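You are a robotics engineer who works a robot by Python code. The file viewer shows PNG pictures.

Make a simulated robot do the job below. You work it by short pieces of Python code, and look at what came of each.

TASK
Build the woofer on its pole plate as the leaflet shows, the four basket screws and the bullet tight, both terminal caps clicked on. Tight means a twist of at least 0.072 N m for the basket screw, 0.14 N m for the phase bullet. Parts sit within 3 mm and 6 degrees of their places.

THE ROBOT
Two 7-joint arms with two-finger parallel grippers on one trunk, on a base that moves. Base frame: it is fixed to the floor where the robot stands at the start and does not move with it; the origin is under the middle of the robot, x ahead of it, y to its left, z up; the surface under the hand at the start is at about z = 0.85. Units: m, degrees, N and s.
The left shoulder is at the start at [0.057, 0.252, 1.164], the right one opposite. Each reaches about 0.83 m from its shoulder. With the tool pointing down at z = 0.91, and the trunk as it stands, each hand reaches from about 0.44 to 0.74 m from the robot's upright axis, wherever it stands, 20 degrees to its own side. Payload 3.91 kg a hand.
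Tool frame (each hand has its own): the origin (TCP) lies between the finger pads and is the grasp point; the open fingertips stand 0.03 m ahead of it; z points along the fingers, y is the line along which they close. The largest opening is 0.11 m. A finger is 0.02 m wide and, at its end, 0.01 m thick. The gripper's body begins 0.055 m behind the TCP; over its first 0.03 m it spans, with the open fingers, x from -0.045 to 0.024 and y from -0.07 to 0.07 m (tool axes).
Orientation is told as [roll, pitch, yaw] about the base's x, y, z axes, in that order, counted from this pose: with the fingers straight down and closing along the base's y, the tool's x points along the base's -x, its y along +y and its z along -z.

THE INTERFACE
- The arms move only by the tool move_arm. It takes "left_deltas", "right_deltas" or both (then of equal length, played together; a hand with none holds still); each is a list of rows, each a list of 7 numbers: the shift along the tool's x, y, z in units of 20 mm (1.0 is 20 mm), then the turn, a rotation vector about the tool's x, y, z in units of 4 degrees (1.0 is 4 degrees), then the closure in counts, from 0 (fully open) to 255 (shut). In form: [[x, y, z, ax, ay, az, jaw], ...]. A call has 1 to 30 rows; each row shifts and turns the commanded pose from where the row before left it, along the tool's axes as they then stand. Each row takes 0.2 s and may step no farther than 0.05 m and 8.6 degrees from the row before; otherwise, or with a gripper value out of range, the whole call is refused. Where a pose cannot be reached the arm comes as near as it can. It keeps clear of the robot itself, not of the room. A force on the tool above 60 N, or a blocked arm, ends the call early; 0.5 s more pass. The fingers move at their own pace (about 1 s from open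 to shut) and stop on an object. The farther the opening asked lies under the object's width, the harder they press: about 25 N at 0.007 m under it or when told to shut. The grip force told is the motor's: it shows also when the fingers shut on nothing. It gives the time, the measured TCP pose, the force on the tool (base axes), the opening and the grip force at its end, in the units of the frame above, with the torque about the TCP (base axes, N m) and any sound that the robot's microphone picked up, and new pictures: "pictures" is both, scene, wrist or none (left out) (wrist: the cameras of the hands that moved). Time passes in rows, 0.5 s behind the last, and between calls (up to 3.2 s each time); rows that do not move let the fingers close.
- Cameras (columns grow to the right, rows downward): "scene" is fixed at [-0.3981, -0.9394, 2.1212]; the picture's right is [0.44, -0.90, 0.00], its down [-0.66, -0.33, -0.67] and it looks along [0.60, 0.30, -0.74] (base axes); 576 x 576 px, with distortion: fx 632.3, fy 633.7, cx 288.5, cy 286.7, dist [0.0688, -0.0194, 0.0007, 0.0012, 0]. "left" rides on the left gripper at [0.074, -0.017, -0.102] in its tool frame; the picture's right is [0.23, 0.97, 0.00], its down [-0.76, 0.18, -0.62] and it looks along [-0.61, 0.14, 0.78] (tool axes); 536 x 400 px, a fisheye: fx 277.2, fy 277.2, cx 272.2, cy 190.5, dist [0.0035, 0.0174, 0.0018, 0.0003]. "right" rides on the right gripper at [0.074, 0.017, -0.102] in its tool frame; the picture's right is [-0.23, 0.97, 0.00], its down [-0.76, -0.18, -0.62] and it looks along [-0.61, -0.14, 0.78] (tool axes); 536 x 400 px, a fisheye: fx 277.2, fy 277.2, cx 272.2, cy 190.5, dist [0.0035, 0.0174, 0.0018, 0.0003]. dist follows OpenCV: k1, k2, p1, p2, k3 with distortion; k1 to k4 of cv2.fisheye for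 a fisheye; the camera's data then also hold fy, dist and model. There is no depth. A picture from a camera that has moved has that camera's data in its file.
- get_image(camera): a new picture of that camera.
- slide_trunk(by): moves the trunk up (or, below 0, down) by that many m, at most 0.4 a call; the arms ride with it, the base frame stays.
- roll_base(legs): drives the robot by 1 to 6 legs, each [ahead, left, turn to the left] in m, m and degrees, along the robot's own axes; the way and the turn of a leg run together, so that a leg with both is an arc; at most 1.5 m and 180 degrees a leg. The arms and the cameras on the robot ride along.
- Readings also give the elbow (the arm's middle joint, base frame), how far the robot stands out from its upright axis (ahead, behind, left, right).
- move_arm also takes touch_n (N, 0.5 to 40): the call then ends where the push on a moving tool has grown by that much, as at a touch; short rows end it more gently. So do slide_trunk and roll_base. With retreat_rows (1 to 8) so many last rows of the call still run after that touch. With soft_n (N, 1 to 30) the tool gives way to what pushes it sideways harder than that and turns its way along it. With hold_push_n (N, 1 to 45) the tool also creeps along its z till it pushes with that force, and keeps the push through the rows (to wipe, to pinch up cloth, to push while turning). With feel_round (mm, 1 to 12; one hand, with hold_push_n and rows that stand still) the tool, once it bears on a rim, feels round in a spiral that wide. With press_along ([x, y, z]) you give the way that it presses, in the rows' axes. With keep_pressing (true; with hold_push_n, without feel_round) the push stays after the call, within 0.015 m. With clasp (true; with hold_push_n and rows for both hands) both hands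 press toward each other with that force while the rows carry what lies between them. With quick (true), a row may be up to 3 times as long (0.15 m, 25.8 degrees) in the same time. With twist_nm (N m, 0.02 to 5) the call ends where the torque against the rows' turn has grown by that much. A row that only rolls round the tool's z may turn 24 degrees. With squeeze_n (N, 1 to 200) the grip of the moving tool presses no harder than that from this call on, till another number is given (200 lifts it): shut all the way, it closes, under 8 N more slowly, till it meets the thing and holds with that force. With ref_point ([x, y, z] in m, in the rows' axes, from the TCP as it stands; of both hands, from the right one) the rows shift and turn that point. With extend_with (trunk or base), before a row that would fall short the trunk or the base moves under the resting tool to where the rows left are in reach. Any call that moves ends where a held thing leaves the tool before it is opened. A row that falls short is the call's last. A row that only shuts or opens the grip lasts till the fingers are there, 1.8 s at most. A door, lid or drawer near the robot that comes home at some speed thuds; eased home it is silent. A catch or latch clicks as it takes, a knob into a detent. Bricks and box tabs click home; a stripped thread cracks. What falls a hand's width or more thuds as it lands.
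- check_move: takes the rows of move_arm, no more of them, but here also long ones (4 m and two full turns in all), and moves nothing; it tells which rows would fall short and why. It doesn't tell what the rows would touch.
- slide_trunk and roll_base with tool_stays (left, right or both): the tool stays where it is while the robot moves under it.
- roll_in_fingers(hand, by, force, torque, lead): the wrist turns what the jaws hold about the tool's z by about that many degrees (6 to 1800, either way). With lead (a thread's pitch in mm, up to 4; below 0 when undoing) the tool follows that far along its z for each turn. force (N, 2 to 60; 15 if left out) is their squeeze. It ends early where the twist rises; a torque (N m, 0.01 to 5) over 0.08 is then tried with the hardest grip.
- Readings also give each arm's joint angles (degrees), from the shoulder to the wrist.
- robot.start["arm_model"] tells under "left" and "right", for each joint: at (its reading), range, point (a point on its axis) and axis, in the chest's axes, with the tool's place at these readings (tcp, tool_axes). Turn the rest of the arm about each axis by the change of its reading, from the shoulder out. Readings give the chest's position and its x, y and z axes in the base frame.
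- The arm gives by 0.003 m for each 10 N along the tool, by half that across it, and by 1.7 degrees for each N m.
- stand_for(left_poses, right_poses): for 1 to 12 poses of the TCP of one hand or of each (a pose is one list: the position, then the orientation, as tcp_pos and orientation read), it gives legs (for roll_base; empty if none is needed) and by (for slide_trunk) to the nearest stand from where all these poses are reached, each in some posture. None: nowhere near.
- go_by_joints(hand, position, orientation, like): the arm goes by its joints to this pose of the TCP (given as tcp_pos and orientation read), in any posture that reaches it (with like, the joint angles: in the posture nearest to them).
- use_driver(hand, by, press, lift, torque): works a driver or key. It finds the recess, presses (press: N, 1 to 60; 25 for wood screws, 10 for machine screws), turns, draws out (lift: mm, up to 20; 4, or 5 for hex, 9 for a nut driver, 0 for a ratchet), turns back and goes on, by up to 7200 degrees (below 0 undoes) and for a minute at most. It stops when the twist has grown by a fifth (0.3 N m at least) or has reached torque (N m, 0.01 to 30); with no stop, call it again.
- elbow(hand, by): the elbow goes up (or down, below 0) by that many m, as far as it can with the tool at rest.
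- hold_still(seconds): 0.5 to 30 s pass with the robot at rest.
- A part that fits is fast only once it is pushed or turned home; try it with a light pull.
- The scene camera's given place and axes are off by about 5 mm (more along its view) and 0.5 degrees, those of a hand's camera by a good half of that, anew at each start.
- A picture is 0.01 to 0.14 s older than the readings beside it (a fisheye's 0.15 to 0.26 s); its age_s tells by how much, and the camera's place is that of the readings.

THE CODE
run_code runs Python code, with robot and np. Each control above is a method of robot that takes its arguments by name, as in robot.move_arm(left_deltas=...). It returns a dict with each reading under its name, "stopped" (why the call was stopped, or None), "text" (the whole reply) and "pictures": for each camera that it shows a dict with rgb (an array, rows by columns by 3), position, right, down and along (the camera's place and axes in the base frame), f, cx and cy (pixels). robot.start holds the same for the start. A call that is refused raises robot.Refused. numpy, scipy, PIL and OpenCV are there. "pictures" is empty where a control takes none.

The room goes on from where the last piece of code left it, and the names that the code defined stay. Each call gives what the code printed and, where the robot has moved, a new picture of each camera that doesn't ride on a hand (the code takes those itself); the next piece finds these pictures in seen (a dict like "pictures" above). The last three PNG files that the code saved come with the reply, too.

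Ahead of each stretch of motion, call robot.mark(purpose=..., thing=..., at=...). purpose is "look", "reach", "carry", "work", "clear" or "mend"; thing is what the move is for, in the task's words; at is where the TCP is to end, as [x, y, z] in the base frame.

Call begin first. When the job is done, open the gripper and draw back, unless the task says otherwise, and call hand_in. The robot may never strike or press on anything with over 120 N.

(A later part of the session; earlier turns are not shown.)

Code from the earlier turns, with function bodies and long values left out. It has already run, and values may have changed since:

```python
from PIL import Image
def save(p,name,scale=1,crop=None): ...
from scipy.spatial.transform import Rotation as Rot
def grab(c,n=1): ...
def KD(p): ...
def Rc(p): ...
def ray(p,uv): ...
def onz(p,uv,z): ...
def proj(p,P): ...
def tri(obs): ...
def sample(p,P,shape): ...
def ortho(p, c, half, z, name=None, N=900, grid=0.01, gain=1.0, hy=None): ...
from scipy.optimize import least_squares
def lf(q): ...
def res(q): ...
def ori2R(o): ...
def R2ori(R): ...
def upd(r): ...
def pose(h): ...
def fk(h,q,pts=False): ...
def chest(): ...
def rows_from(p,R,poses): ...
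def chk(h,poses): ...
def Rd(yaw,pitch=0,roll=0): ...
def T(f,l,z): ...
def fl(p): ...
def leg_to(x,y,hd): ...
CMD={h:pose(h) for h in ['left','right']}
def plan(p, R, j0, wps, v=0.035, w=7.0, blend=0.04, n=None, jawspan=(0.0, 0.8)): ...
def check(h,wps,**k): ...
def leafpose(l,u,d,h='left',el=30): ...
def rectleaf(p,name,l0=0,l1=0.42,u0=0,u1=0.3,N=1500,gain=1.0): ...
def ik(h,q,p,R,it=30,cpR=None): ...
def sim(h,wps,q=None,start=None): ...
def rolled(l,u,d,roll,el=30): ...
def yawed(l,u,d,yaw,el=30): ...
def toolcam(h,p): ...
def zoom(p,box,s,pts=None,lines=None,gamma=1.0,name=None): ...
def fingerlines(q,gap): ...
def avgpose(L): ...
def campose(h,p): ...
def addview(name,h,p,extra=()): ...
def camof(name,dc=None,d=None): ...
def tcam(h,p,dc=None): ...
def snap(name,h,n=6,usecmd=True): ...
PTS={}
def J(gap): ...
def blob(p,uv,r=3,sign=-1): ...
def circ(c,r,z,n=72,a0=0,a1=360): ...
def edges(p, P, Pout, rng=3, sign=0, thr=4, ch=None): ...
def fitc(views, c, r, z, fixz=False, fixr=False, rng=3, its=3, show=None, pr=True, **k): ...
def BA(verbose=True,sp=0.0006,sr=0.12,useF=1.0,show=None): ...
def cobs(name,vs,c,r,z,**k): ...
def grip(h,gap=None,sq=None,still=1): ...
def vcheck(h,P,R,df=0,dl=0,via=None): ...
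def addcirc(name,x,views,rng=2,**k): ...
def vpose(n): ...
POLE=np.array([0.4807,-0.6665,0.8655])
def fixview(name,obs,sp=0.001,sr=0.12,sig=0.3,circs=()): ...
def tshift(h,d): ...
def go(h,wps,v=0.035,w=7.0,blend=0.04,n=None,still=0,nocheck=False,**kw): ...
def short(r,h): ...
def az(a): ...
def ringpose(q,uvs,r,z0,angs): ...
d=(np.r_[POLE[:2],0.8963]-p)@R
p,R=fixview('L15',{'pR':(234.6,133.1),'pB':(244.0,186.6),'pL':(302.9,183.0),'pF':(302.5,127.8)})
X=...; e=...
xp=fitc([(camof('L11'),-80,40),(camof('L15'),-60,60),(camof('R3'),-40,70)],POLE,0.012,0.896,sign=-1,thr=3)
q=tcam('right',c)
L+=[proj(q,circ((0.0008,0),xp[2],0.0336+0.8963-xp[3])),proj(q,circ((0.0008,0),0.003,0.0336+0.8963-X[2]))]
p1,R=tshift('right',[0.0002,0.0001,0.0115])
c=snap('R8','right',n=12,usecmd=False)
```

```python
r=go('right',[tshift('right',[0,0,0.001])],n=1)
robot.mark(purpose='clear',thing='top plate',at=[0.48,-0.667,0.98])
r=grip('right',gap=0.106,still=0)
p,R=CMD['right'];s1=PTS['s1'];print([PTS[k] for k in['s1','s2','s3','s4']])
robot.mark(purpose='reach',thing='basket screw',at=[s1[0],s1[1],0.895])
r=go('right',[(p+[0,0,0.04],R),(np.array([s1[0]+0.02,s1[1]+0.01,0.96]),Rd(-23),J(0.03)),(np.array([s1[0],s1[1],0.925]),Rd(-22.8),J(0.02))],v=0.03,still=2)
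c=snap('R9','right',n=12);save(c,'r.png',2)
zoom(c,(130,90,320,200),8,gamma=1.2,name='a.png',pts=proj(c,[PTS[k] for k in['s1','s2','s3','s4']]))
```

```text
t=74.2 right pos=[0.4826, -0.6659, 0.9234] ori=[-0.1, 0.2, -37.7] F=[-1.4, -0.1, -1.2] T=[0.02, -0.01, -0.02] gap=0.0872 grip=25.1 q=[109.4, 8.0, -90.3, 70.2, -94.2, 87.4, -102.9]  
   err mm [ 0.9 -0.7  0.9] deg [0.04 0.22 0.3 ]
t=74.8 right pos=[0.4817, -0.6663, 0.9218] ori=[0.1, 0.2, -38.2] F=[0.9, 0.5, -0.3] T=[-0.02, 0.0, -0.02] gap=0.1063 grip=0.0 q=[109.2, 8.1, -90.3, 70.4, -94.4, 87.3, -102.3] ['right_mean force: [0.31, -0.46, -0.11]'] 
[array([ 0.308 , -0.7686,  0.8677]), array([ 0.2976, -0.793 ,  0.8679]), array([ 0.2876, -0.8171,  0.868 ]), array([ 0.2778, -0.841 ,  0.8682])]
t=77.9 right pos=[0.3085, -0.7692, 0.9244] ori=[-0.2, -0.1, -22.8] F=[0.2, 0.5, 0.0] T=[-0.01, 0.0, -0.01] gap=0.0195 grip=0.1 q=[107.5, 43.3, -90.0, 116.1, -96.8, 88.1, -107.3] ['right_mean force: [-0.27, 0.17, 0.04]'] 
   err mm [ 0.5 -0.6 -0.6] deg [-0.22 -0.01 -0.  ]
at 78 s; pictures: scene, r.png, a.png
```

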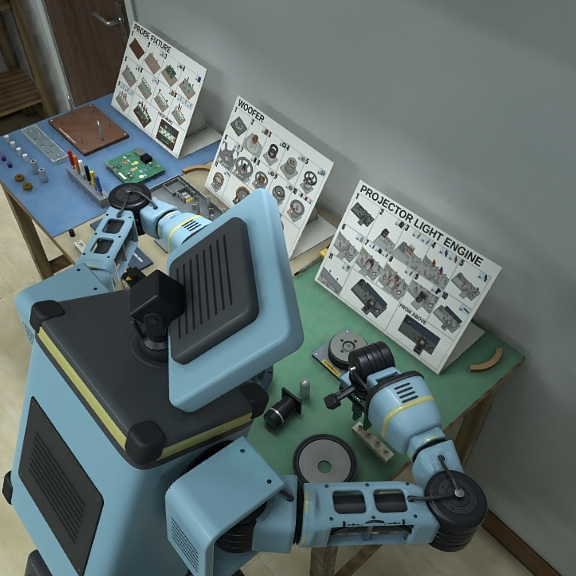

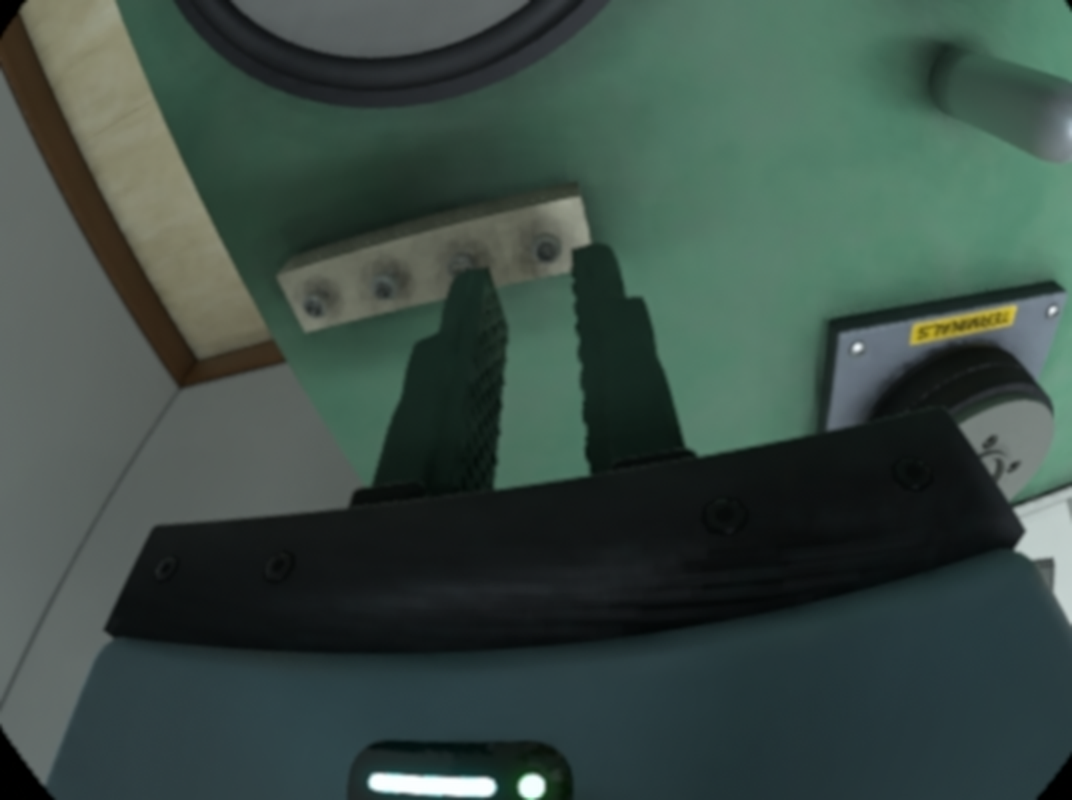

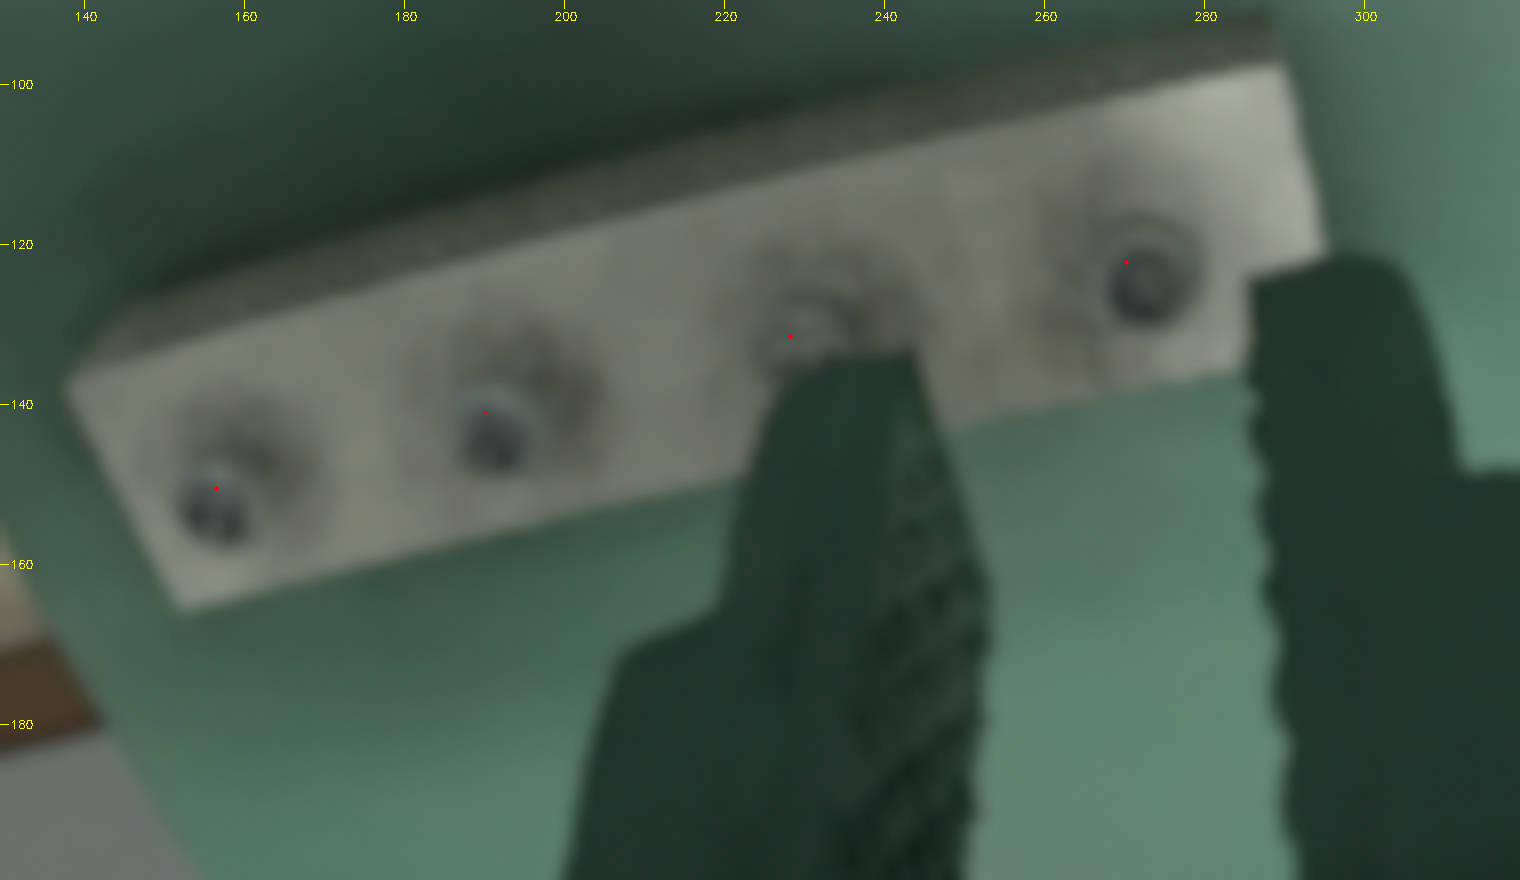

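```python
BC=np.mean([PTS[k] for k in['hF','hL','hB','hR']],0);print(BC)
L16,L1,R0_,sc0,L5=[camof(k) for k in['L16','L1','R0','sc0','L5']]
# radial section plot: resample L16 and L1 along radial planes
G=(-1,2,-1)
a=fitc([L16,L1],BC,0.0185,0.851,sign=-1,ch=G)
b=fitc([(L16,25,50),(L16,-35,-10),(L16,-95,-70),(L16,205,230),(L16,145,170),(L16,85,105),L1],BC,0.063,0.892,sign=-1,ch=G,show=None)
o=fitc([(L16,-60,40),(L16,200,260),(L1,-120,30)],BC,0.084,0.897,sign=1,ch=G)
zoom(L16,(50,0,340,210),5,gamma=2.2,name='a.png',lines=[proj(L16,circ(x,x[2],x[3])) for x in(a,b,o)])
zoom(L16,(50,0,340,210),5,gamma=2.2,name='b.png')
```

```text
[ 0.3027 -0.4617  0.8508]
circle c=(0.3030,-0.4612) r=0.0176 z=0.8504 n=[88, 88] medres=0.12
circle c=(0.3030,-0.4612) r=0.0640 z=0.8918 n=[8, 8, 8, 8, 8, 53] medres=0.11
circle c=(0.3029,-0.4612) r=0.0831 z=0.8992 n=[19, 12, 37] medres=0.07
at 78 s; pictures: a.png, b.png
```

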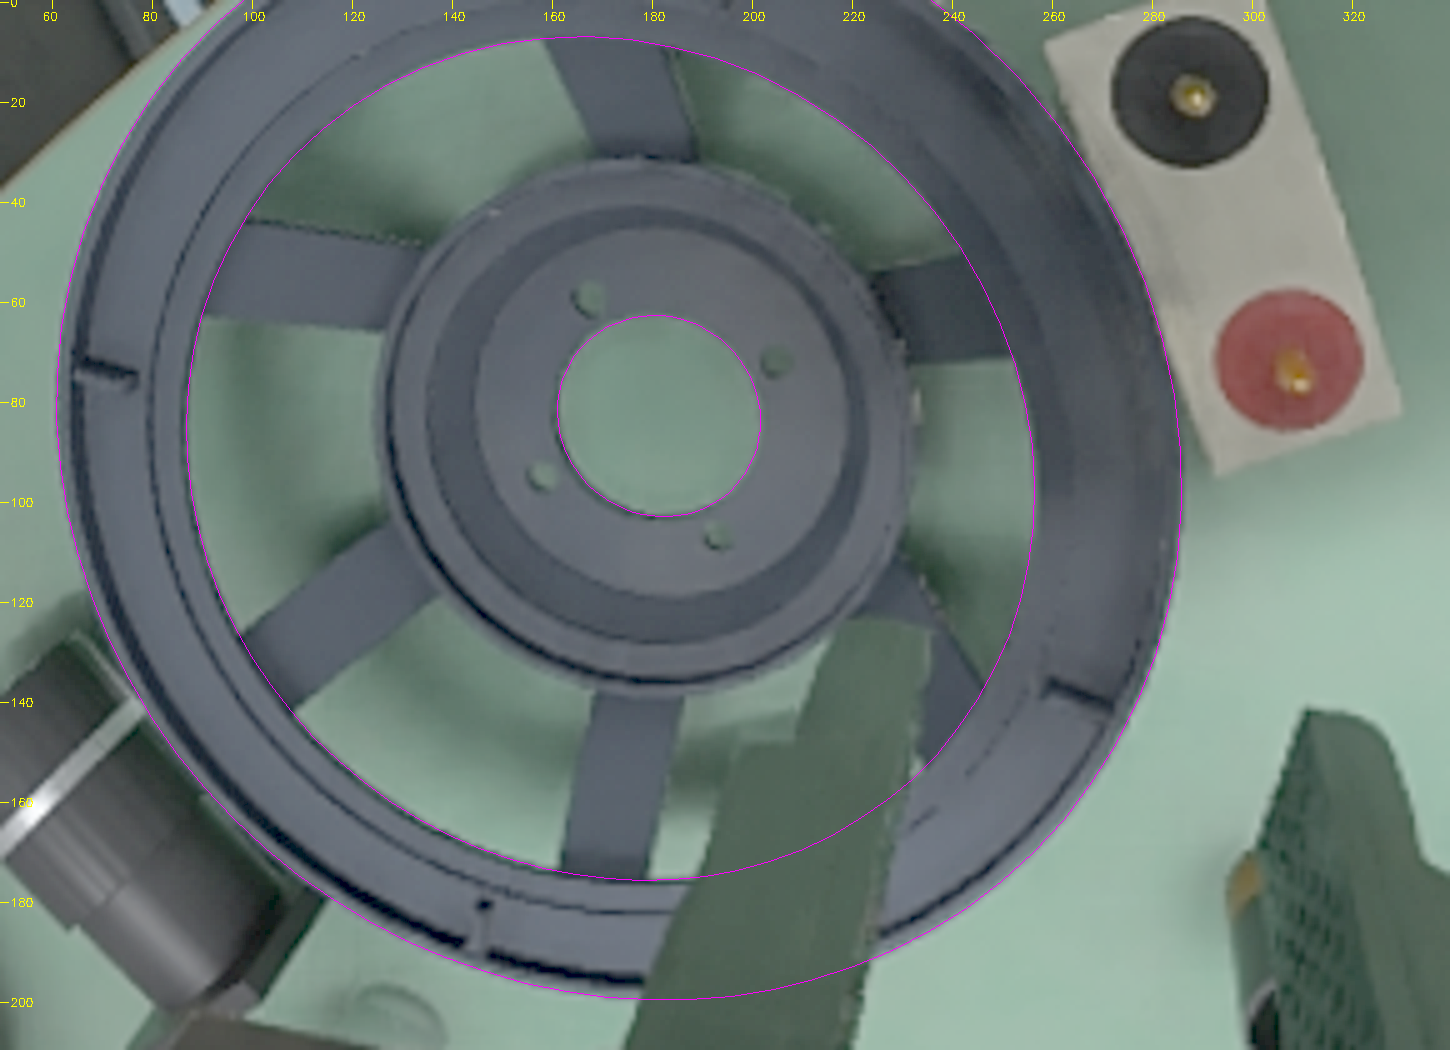

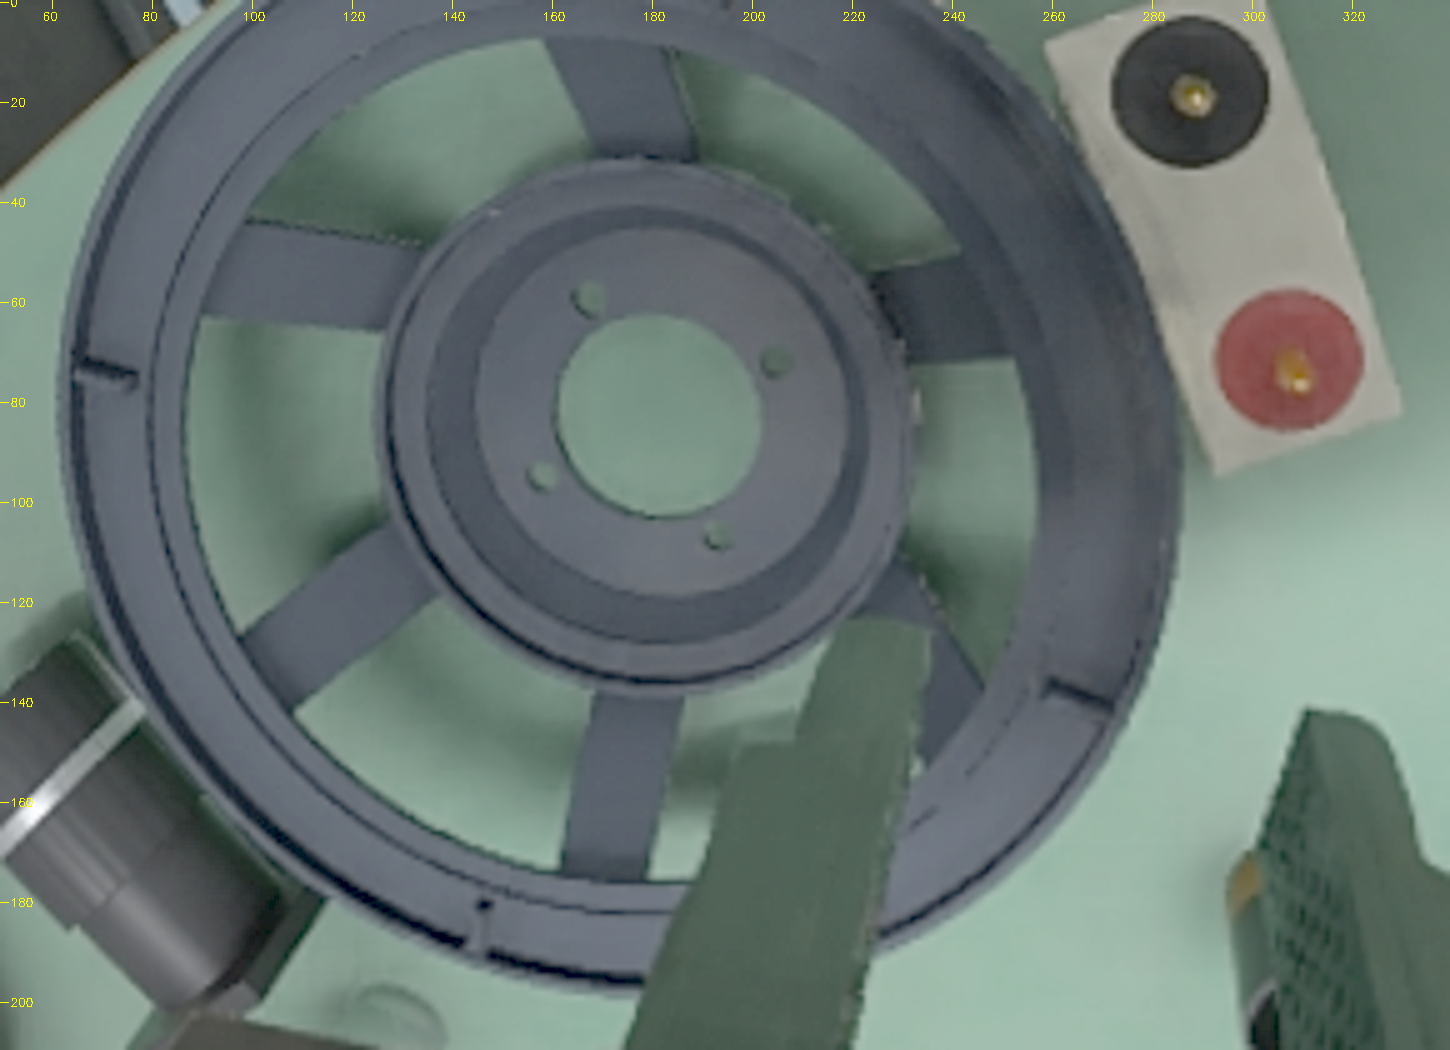

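```python
p,R=vpose('L16');print(p,CMD['left'][0])
BC=np.array([0.3029,-0.4614,0.8508])
g=BC+0.0731*az(33);g[2]=0.910
g=g+(CMD['left'][0]-p)*[1,1,0]
r=go('left',[(g,Rd(-57),J(0.033))],v=0.018)
r=grip('left',sq=200)
c=snap('L17','left');save(c,'l.png',2)
p,R=CMD['left']
robot.mark(purpose='carry',thing='basket',at=[0.4409,-0.6047,0.957])
r=go('left',[(p+[0,0,0.035],R)],v=0.012,still=2)
c2=snap('L18','left')
a=zoom(c,(30,0,330,230),4,gamma=2);b=zoom(c2,(30,0,330,230),4,gamma=2);Image.fromarray(np.vstack([a,b])).save('a.png')
```

```text
[ 0.3648 -0.4198  0.9645] [ 0.3646 -0.421   0.965 ]
t=79.3 left pos=[0.3643, -0.4214, 0.9085] ori=[0.1, 0.2, -56.8] F=[-0.3, 0.6, -0.2] T=[0.01, 0.0, 0.0] gap=0.0325 grip=0.1 q=[105.2, 46.1, -92.4, 132.1, -100.8, 87.8, -127.5]  
   err mm [ 0.3  1.3 -1.5] deg [0.22 0.03 0.2 ]
t=80.0 left pos=[0.3644, -0.4213, 0.9085] ori=[0.1, 0.2, -56.8] F=[0.7, 0.7, 1.0] T=[-0.04, 0.0, 0.0] gap=0.0180 grip=25.5 q=[105.2, 46.1, -92.4, 132.1, -100.8, 87.8, -127.5] ['left_mean force: [0.24, 0.25, -0.01]'] 
t=81.5 left pos=[0.3652, -0.4207, 0.9435] ori=[0.2, 0.2, -56.8] F=[0.3, 0.3, -0.5] T=[0.02, -0.04, 0.04] gap=0.0160 grip=25.4 q=[108.6, 46.3, -89.0, 133.2, -95.2, 90.7, -127.0] ['left_mean force: [-0.24, -0.19, -0.78]'] 
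   err mm [ 1.2  2.  -1.5] deg [ 0.28 -0.06  0.2 ]
at 82 s; pictures: scene, l.png, a.png
```

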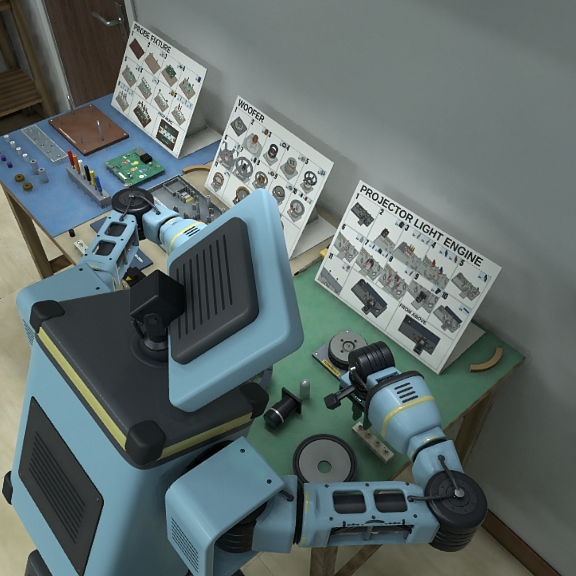

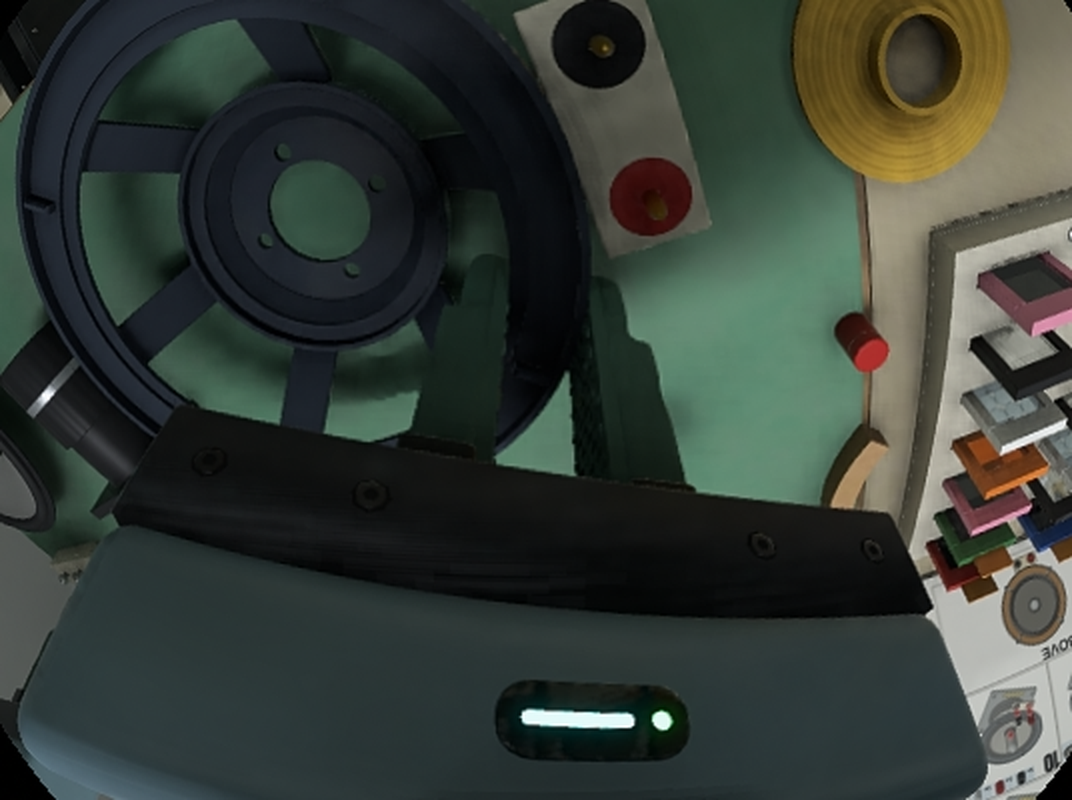

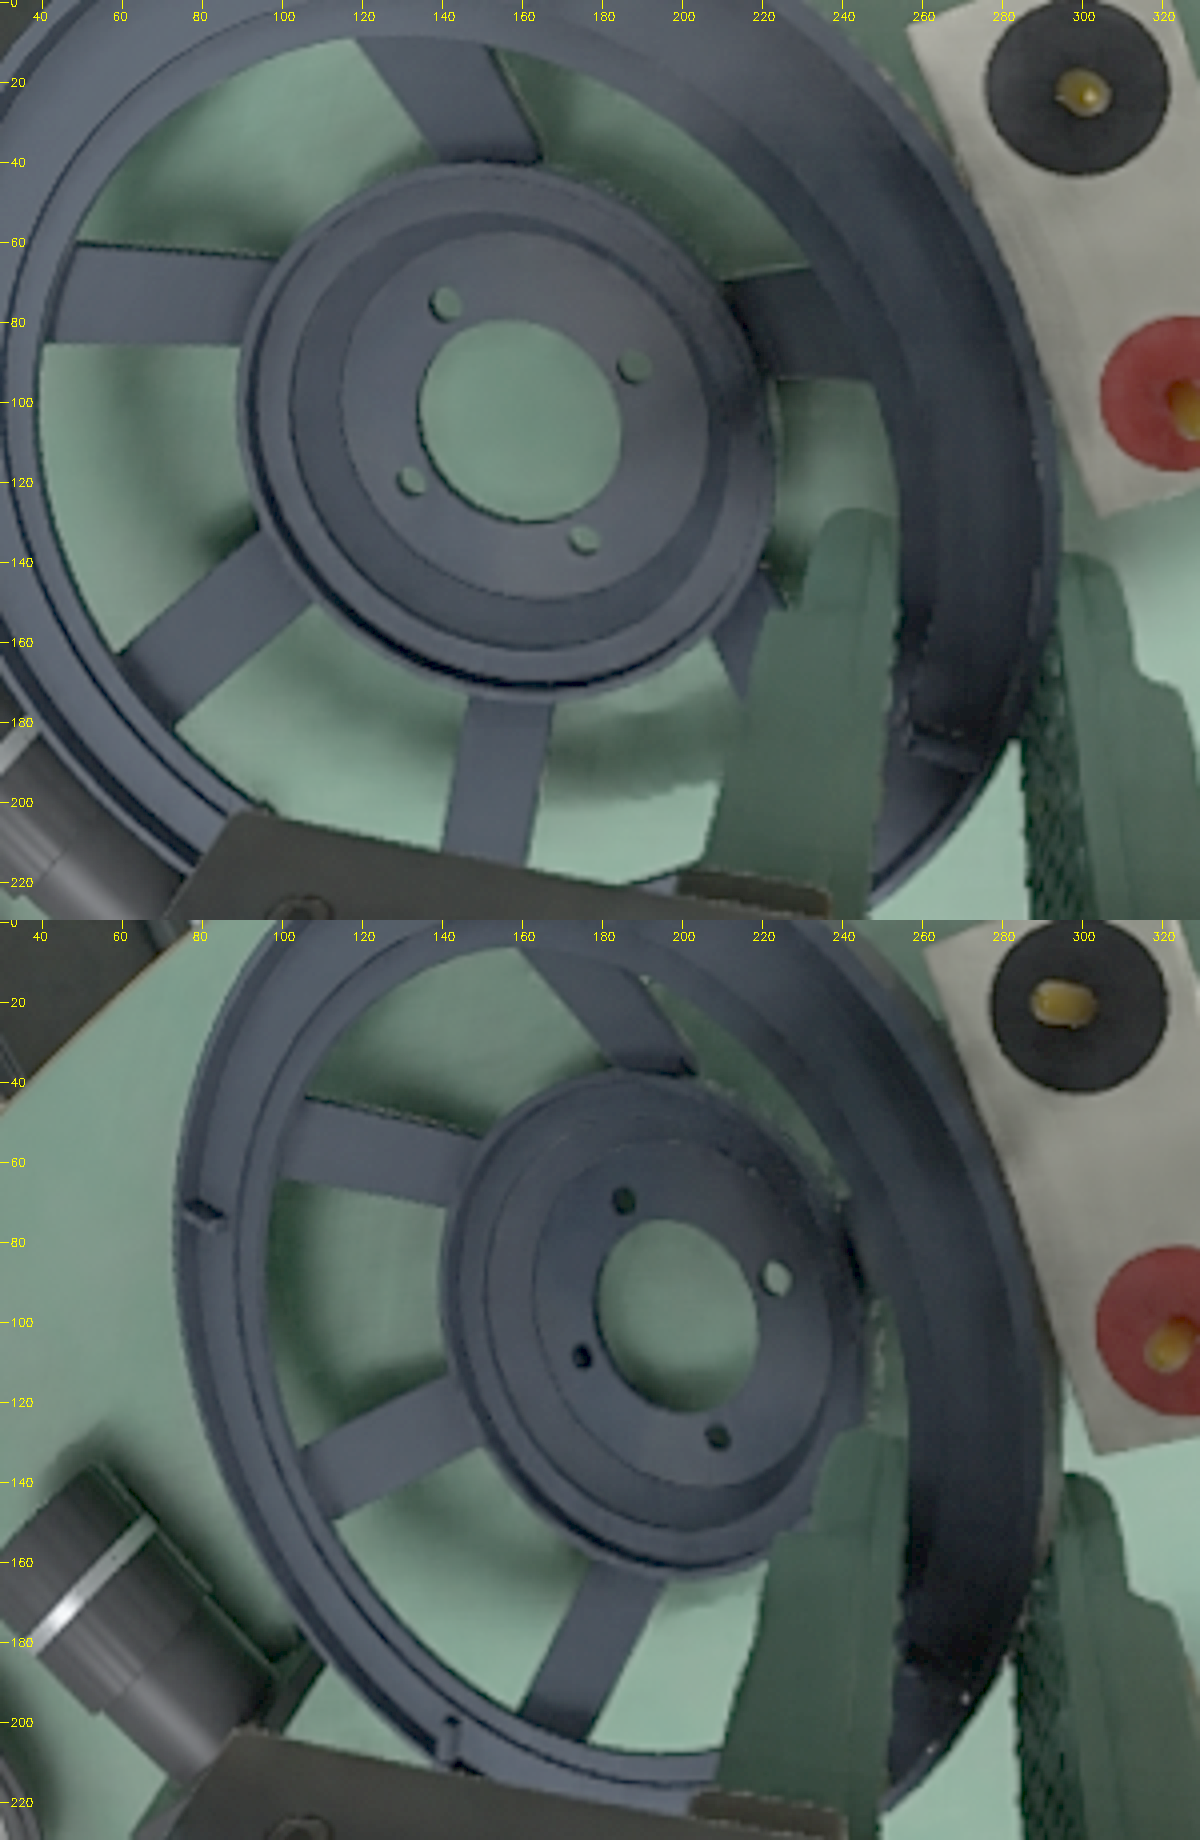

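```python
BM={'hF':0.02315*az(180),'hL':0.02315*az(90),'hB':0.02315*az(0),'hR':0.02315*az(-90),'red':0.098*az(79.4)+[0,0,0.0436],'blk':0.098*az(100.6)+[0,0,0.0436]}
def objpose(c,obs,M,x0):
    K=list(obs);P=np.array([M[k] for k in K]);U=np.array([obs[k] for k in K])
    def f(x): return (proj(c,x[:3]+Rot.from_euler('xyz',x[3:],degrees=True).apply(P))-U).ravel()
    o=least_squares(f,x0,x_scale=[.001]*3+[1]*3);print(np.round(o.x[:3],4),np.round(o.x[3:],2),np.round(o.fun,1));return o.x
x=objpose(camof('L17'),{'hF':(141,75.2),'hL':(187.8,91.3),'hB':(175.6,134.6),'hR':(132.3,119.8),'red':(325,97.5),'blk':(299,21.5)},BM,[.303,-.461,.851,0,0,-23])
x=objpose(camof('L18'),{'hF':(185.2,69.5),'hL':(223.4,88.8),'hB':(209,128.7),'hR':(174.8,108.3),'red':(325,102),'blk':(299.5,20.3)},BM,[.303,-.461,.851,0,0,-23])
Rb=Rot.from_euler('xyz',x[3:],degrees=True);print('tilt',np.degrees(np.arccos(Rb.as_matrix()[2,2])))
print('lowest',min((x[:3]+Rb.apply(0.037*az(a)-[0,0,.002]))[2] for a in range(360)),min((x[:3]+Rb.apply(0.083*az(a)+[0,0,.041]))[2] for a in range(360)))
```

```text
[ 0.3019 -0.4618  0.8513] [ -0.3   -0.06 -22.9 ] [-0.1  0.2  0.5 -0.2 -0.   0.  -0.2  0.  -0.2  0.1  0.1 -0.1]
[ 0.3199 -0.4503  0.8643] [ 17.92 -12.69 -24.86] [ 0.3 -0.3 -0.4  0.2  0.  -0.   0.1  0.1  0.2 -0.1 -0.1  0.1]
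tilt 21.83547175983282
lowest 0.8486930304469351 0.8714987688969588
at 82 s; pictures: none, as the robot has not moved
```

```python
p,R=CMD['left']
robot.mark(purpose='mend',thing='basket',at=(p-[0,0,0.035]).tolist())
r=go('left',[(p-[0,0,0.0345],R)],v=0.005,touch_n=8)
r=grip('left',gap=0.033,still=2)
c=snap('L19','left')
zoom(c,(30,0,330,230),5,gamma=2,name='a.png')
```

```text
t=83.8 left pos=[0.3653, -0.4205, 0.9105] ori=[-0.2, 0.2, -56.7] F=[2.0, -0.1, 2.6] T=[-0.14, 0.23, -0.03] gap=0.0181 grip=24.7 q=[105.3, 46.4, -92.4, 132.1, -100.4, 87.5, -127.8]  
   err mm [ 1.3  2.2 -0. ] deg [0.06 0.28 0.3 ]
t=85.2 left pos=[0.3653, -0.4204, 0.9108] ori=[-0.2, 0.2, -56.7] F=[-0.8, 0.1, 0.3] T=[-0.02, 0.03, -0.03] gap=0.0330 grip=0.0 q=[105.3, 46.4, -92.4, 132.1, -100.4, 87.6, -127.8] ['left_mean force: [0.05, 0.14, -0.13]']
at 85 s; pictures: scene, a.png
```

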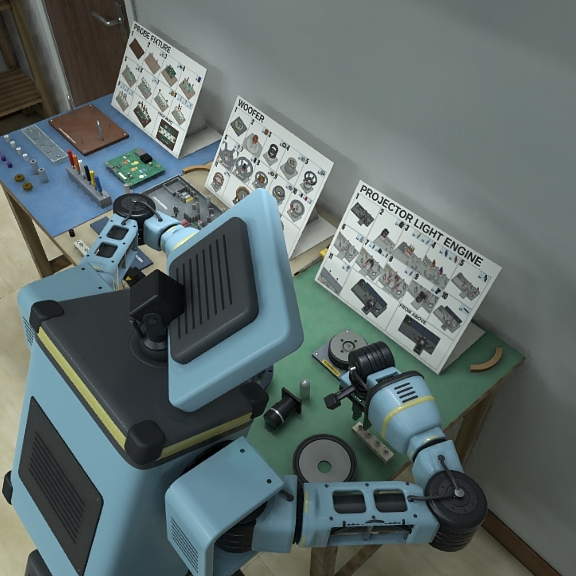

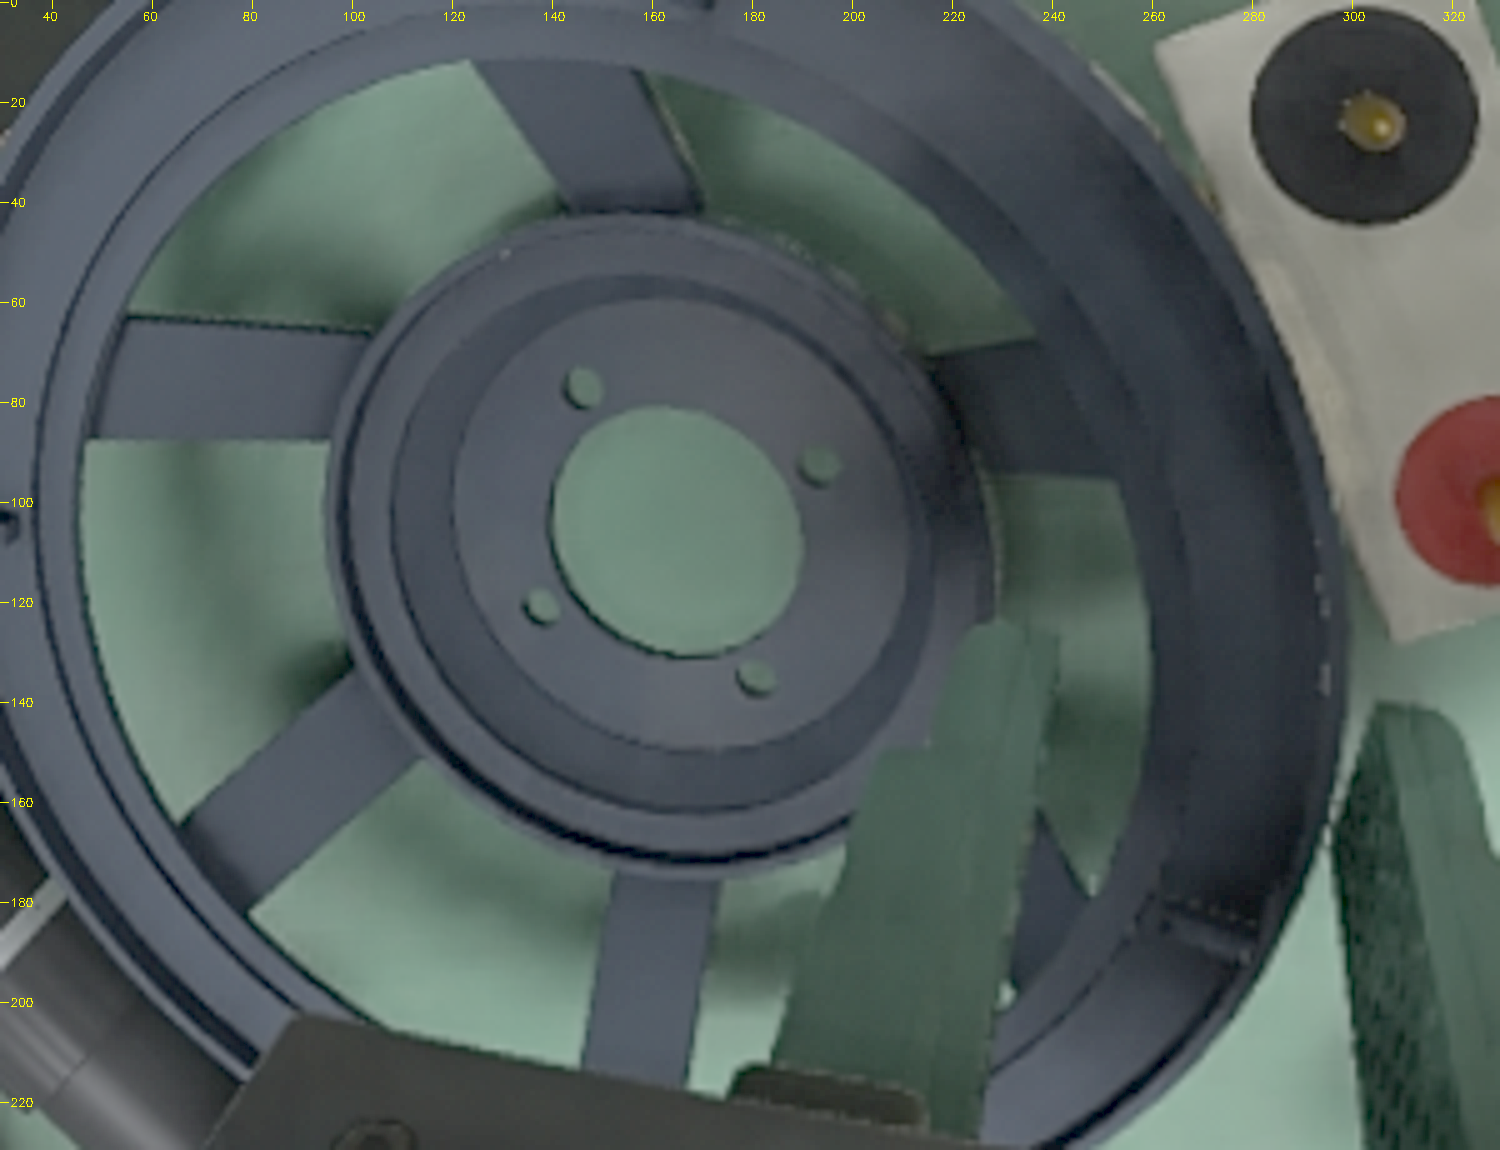

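```python
c=camof('L19')
xb=objpose(c,{'hF':(146,77),'hL':(193.2,92.6),'hB':(180.7,135.3),'hR':(137.4,120.9),'red':(329.8,97.5),'blk':(302,22.8)},BM,[.303,-.461,.851,0,0,-23])
def axisfit(c,ctr,uvs):
    uvs=np.array(uvs,float)
    def f(x):
        Q=np.atleast_2d(onz(c,uvs,x[1]));return np.hypot(Q[:,0]-ctr[0],Q[:,1]-ctr[1])-x[0]
    o=least_squares(f,[0.04,ctr[2]+0.01],x_scale=0.001);print('r=%.4f dz=%.4f'%(o.x[0],o.x[1]-ctr[2]),np.round(o.fun*1000,1));return o.x
print('floor');axisfit(c,xb,[(120,100),(165,59.3),(211,110),(170,149.3)])
print('ledge in');axisfit(c,xb,[(108,100),(160,54.2),(215.5,112),(170,162)])
print('lip out');axisfit(c,xb,[(94.4,103),(150,42.2),(229.3,112),(175,174.6),(140,172)])
print('rim in');axisfit(c,xb,[(46,105),(140,11.3),(259.3,130),(80,182),(65.5,163.5)])
BC=xb[:3].copy();BY=xb[5]
p,R=CMD['left'];RB=Rd(BY-30)
robot.mark(purpose='reach',thing='basket',at=[BC[0],BC[1],0.89])
r=go('left',[(p+[0,0,0.036],R,J(0.033)),(np.array([BC[0],BC[1],0.938]),RB,J(0.092))],v=0.018,blend=0.008,still=3)
c=snap('L20','left');save(c,'l.png',2)
```

```text
[ 0.3056 -0.4605  0.8518] [  0.13   0.06 -21.86] [-0.2  0.1 -0.  -0.4  0.3  0.1  0.2  0.3 -0.8  0.3  0.6 -0.3]
floor
r=0.0320 dz=0.0002 [ 0.1  0.  -0.  -0.1]
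ledge in
r=0.0368 dz=0.0091 [-0.1  0.3 -0.3  0.1]
lip out
r=0.0451 dz=0.0144 [-1.  -0.1  0.6 -1.1  1.6]
rim in
r=0.0638 dz=0.0394 [ 0.3 -0.2  0.1 -0.  -0.2]
t=87.5 left pos=[0.3068, -0.4604, 0.9367] ori=[0.1, 0.1, -51.6] F=[-0.8, 0.0, -0.4] T=[0.03, 0.01, 0.06] gap=0.0923 grip=0.1 q=[106.7, 34.6, -89.8, 135.9, -97.4, 91.8, -107.6] ['left_mean force: [-0.06, 0.21, 0.04]'] 
   err mm [ 1.2  0.1 -1.3] deg [ 0.14 -0.02  0.26]
at 88 s; pictures: scene, l.png
```

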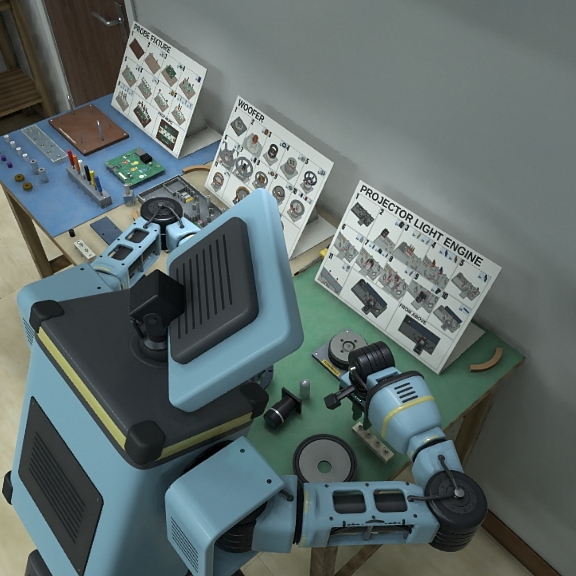

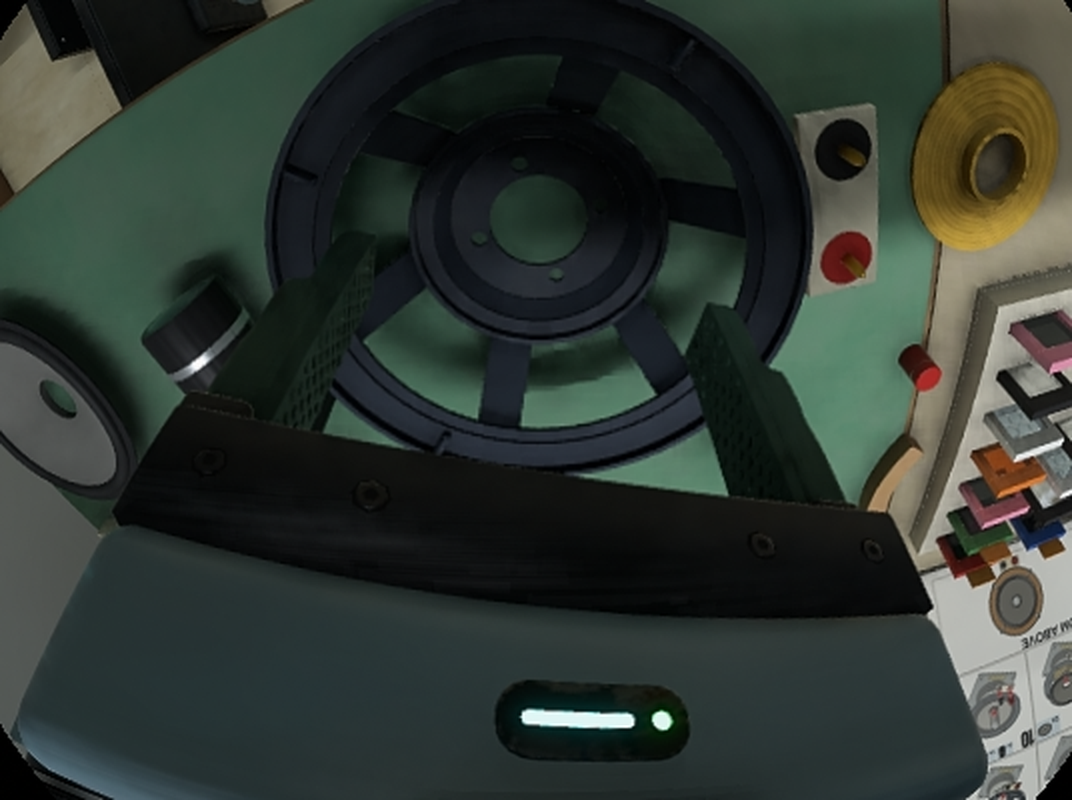

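```python
c=camof('L20');q=tcam('left',c)
zoom(c,(170,20,400,230),6,gamma=2.4,name='a.png')
h=fitc([q],(0,0),0.0176,0.086,fixr=True,sign=-1,ch=G,thr=2)
co=fitc([(q,165,195),(q,105,135),(q,225,255),(q,-15,15)],h,0.0445,h[3]-0.0145,fixz=True,sign=1,ch=G,thr=2,show='b.png')
ri=fitc([(q,165,195),(q,-15,15),(q,40,70),(q,-70,-40)],h,0.064,h[3]-0.04,fixz=True,sign=-1,ch=G,thr=2)
```

```text
circle c=(0.0001,-0.0007) r=0.0176 z=0.0856 n=[88] medres=0.12
circle c=(-0.0001,-0.0006) r=0.0448 z=0.0711 n=[4, 4, 3, 5] medres=0.16
circle c=(-0.0006,-0.0004) r=0.0643 z=0.0456 n=[6, 5, 5, 5] medres=0.12
at 88 s; pictures: a.png
```

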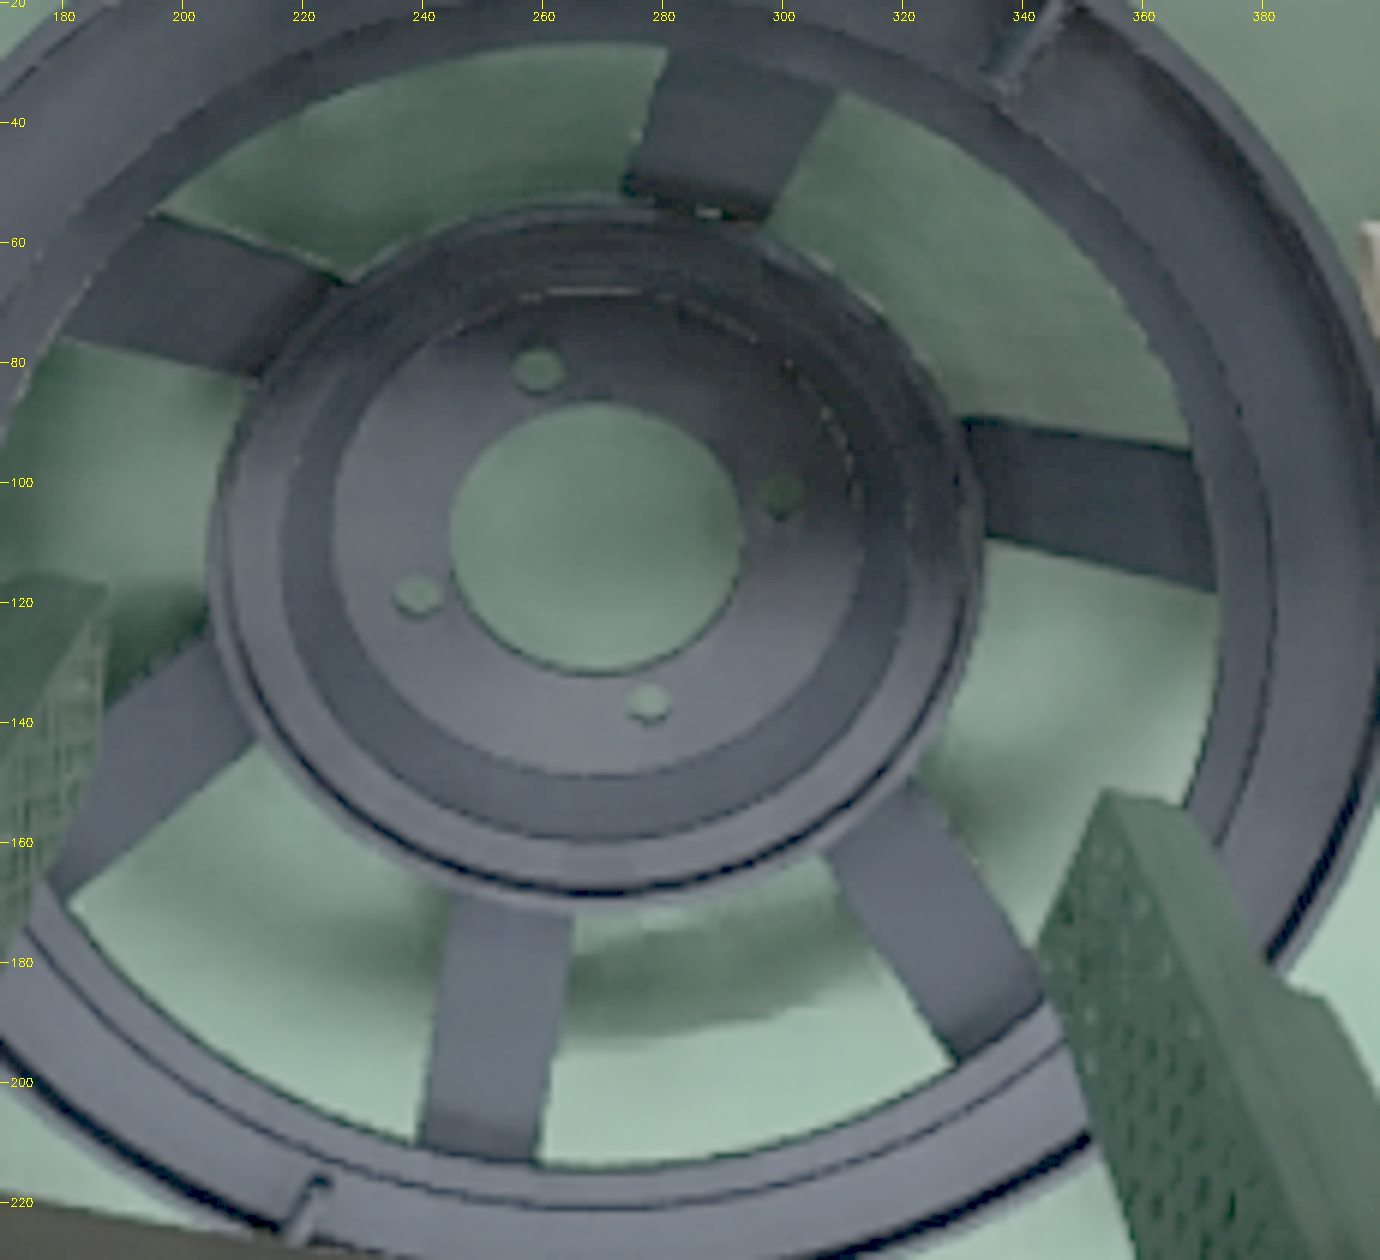

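```python
p1,R=tshift('left',[-0.0002,-0.0006,0.006]);p2,R=tshift('left',[-0.0002,-0.0006,0.050])
r=go('left',[(p1,R),(p2,R)],v=0.006,blend=0.002,touch_n=3)
assert not r['stopped']
r=grip('left',sq=200)
c=snap('L21','left')
p,R=CMD['left']
robot.mark(purpose='carry',thing='basket',at=[POLE[0],POLE[1],0.935])
r=go('left',[(p+[0,0,0.03],R)],v=0.012,still=1)
c2=snap('L22','left')
a=zoom(c,(120,20,460,230),4,gamma=2);b=zoom(c2,(120,20,460,230),4,gamma=2);Image.fromarray(np.vstack([a,b])).save('a.png')
```

```text
t=90.1 left pos=[0.3063, -0.4605, 0.8874] ori=[0.0, 0.1, -51.6] F=[0.1, 0.9, 0.0] T=[-0.01, -0.01, -0.02] gap=0.0923 grip=0.0 q=[101.6, 34.5, -95.6, 133.6, -106.3, 88.2, -108.8]  
   err mm [ 1.1  0.6 -0.6] deg [0.08 0.06 0.26]
t=90.8 left pos=[0.3063, -0.4604, 0.8873] ori=[0.0, 0.1, -51.6] F=[-0.2, -0.9, 0.0] T=[0.04, -0.01, -0.02] gap=0.0897 grip=25.0 q=[101.6, 34.5, -95.6, 133.6, -106.3, 88.2, -108.8] ['left_mean force: [-0.09, 0.23, -0.08]'] 
t=92.3 left pos=[0.3076, -0.4609, 0.9164] ori=[0.0, 0.0, -51.6] F=[-0.3, -0.6, -1.3] T=[-0.01, 0.06, -0.02] gap=0.0897 grip=24.4 q=[104.5, 34.7, -92.3, 135.0, -101.2, 90.2, -108.2]  
   err mm [ 2.4  0.2 -1.6] deg [0.   0.   0.26]
at 92 s; pictures: scene, a.png
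```

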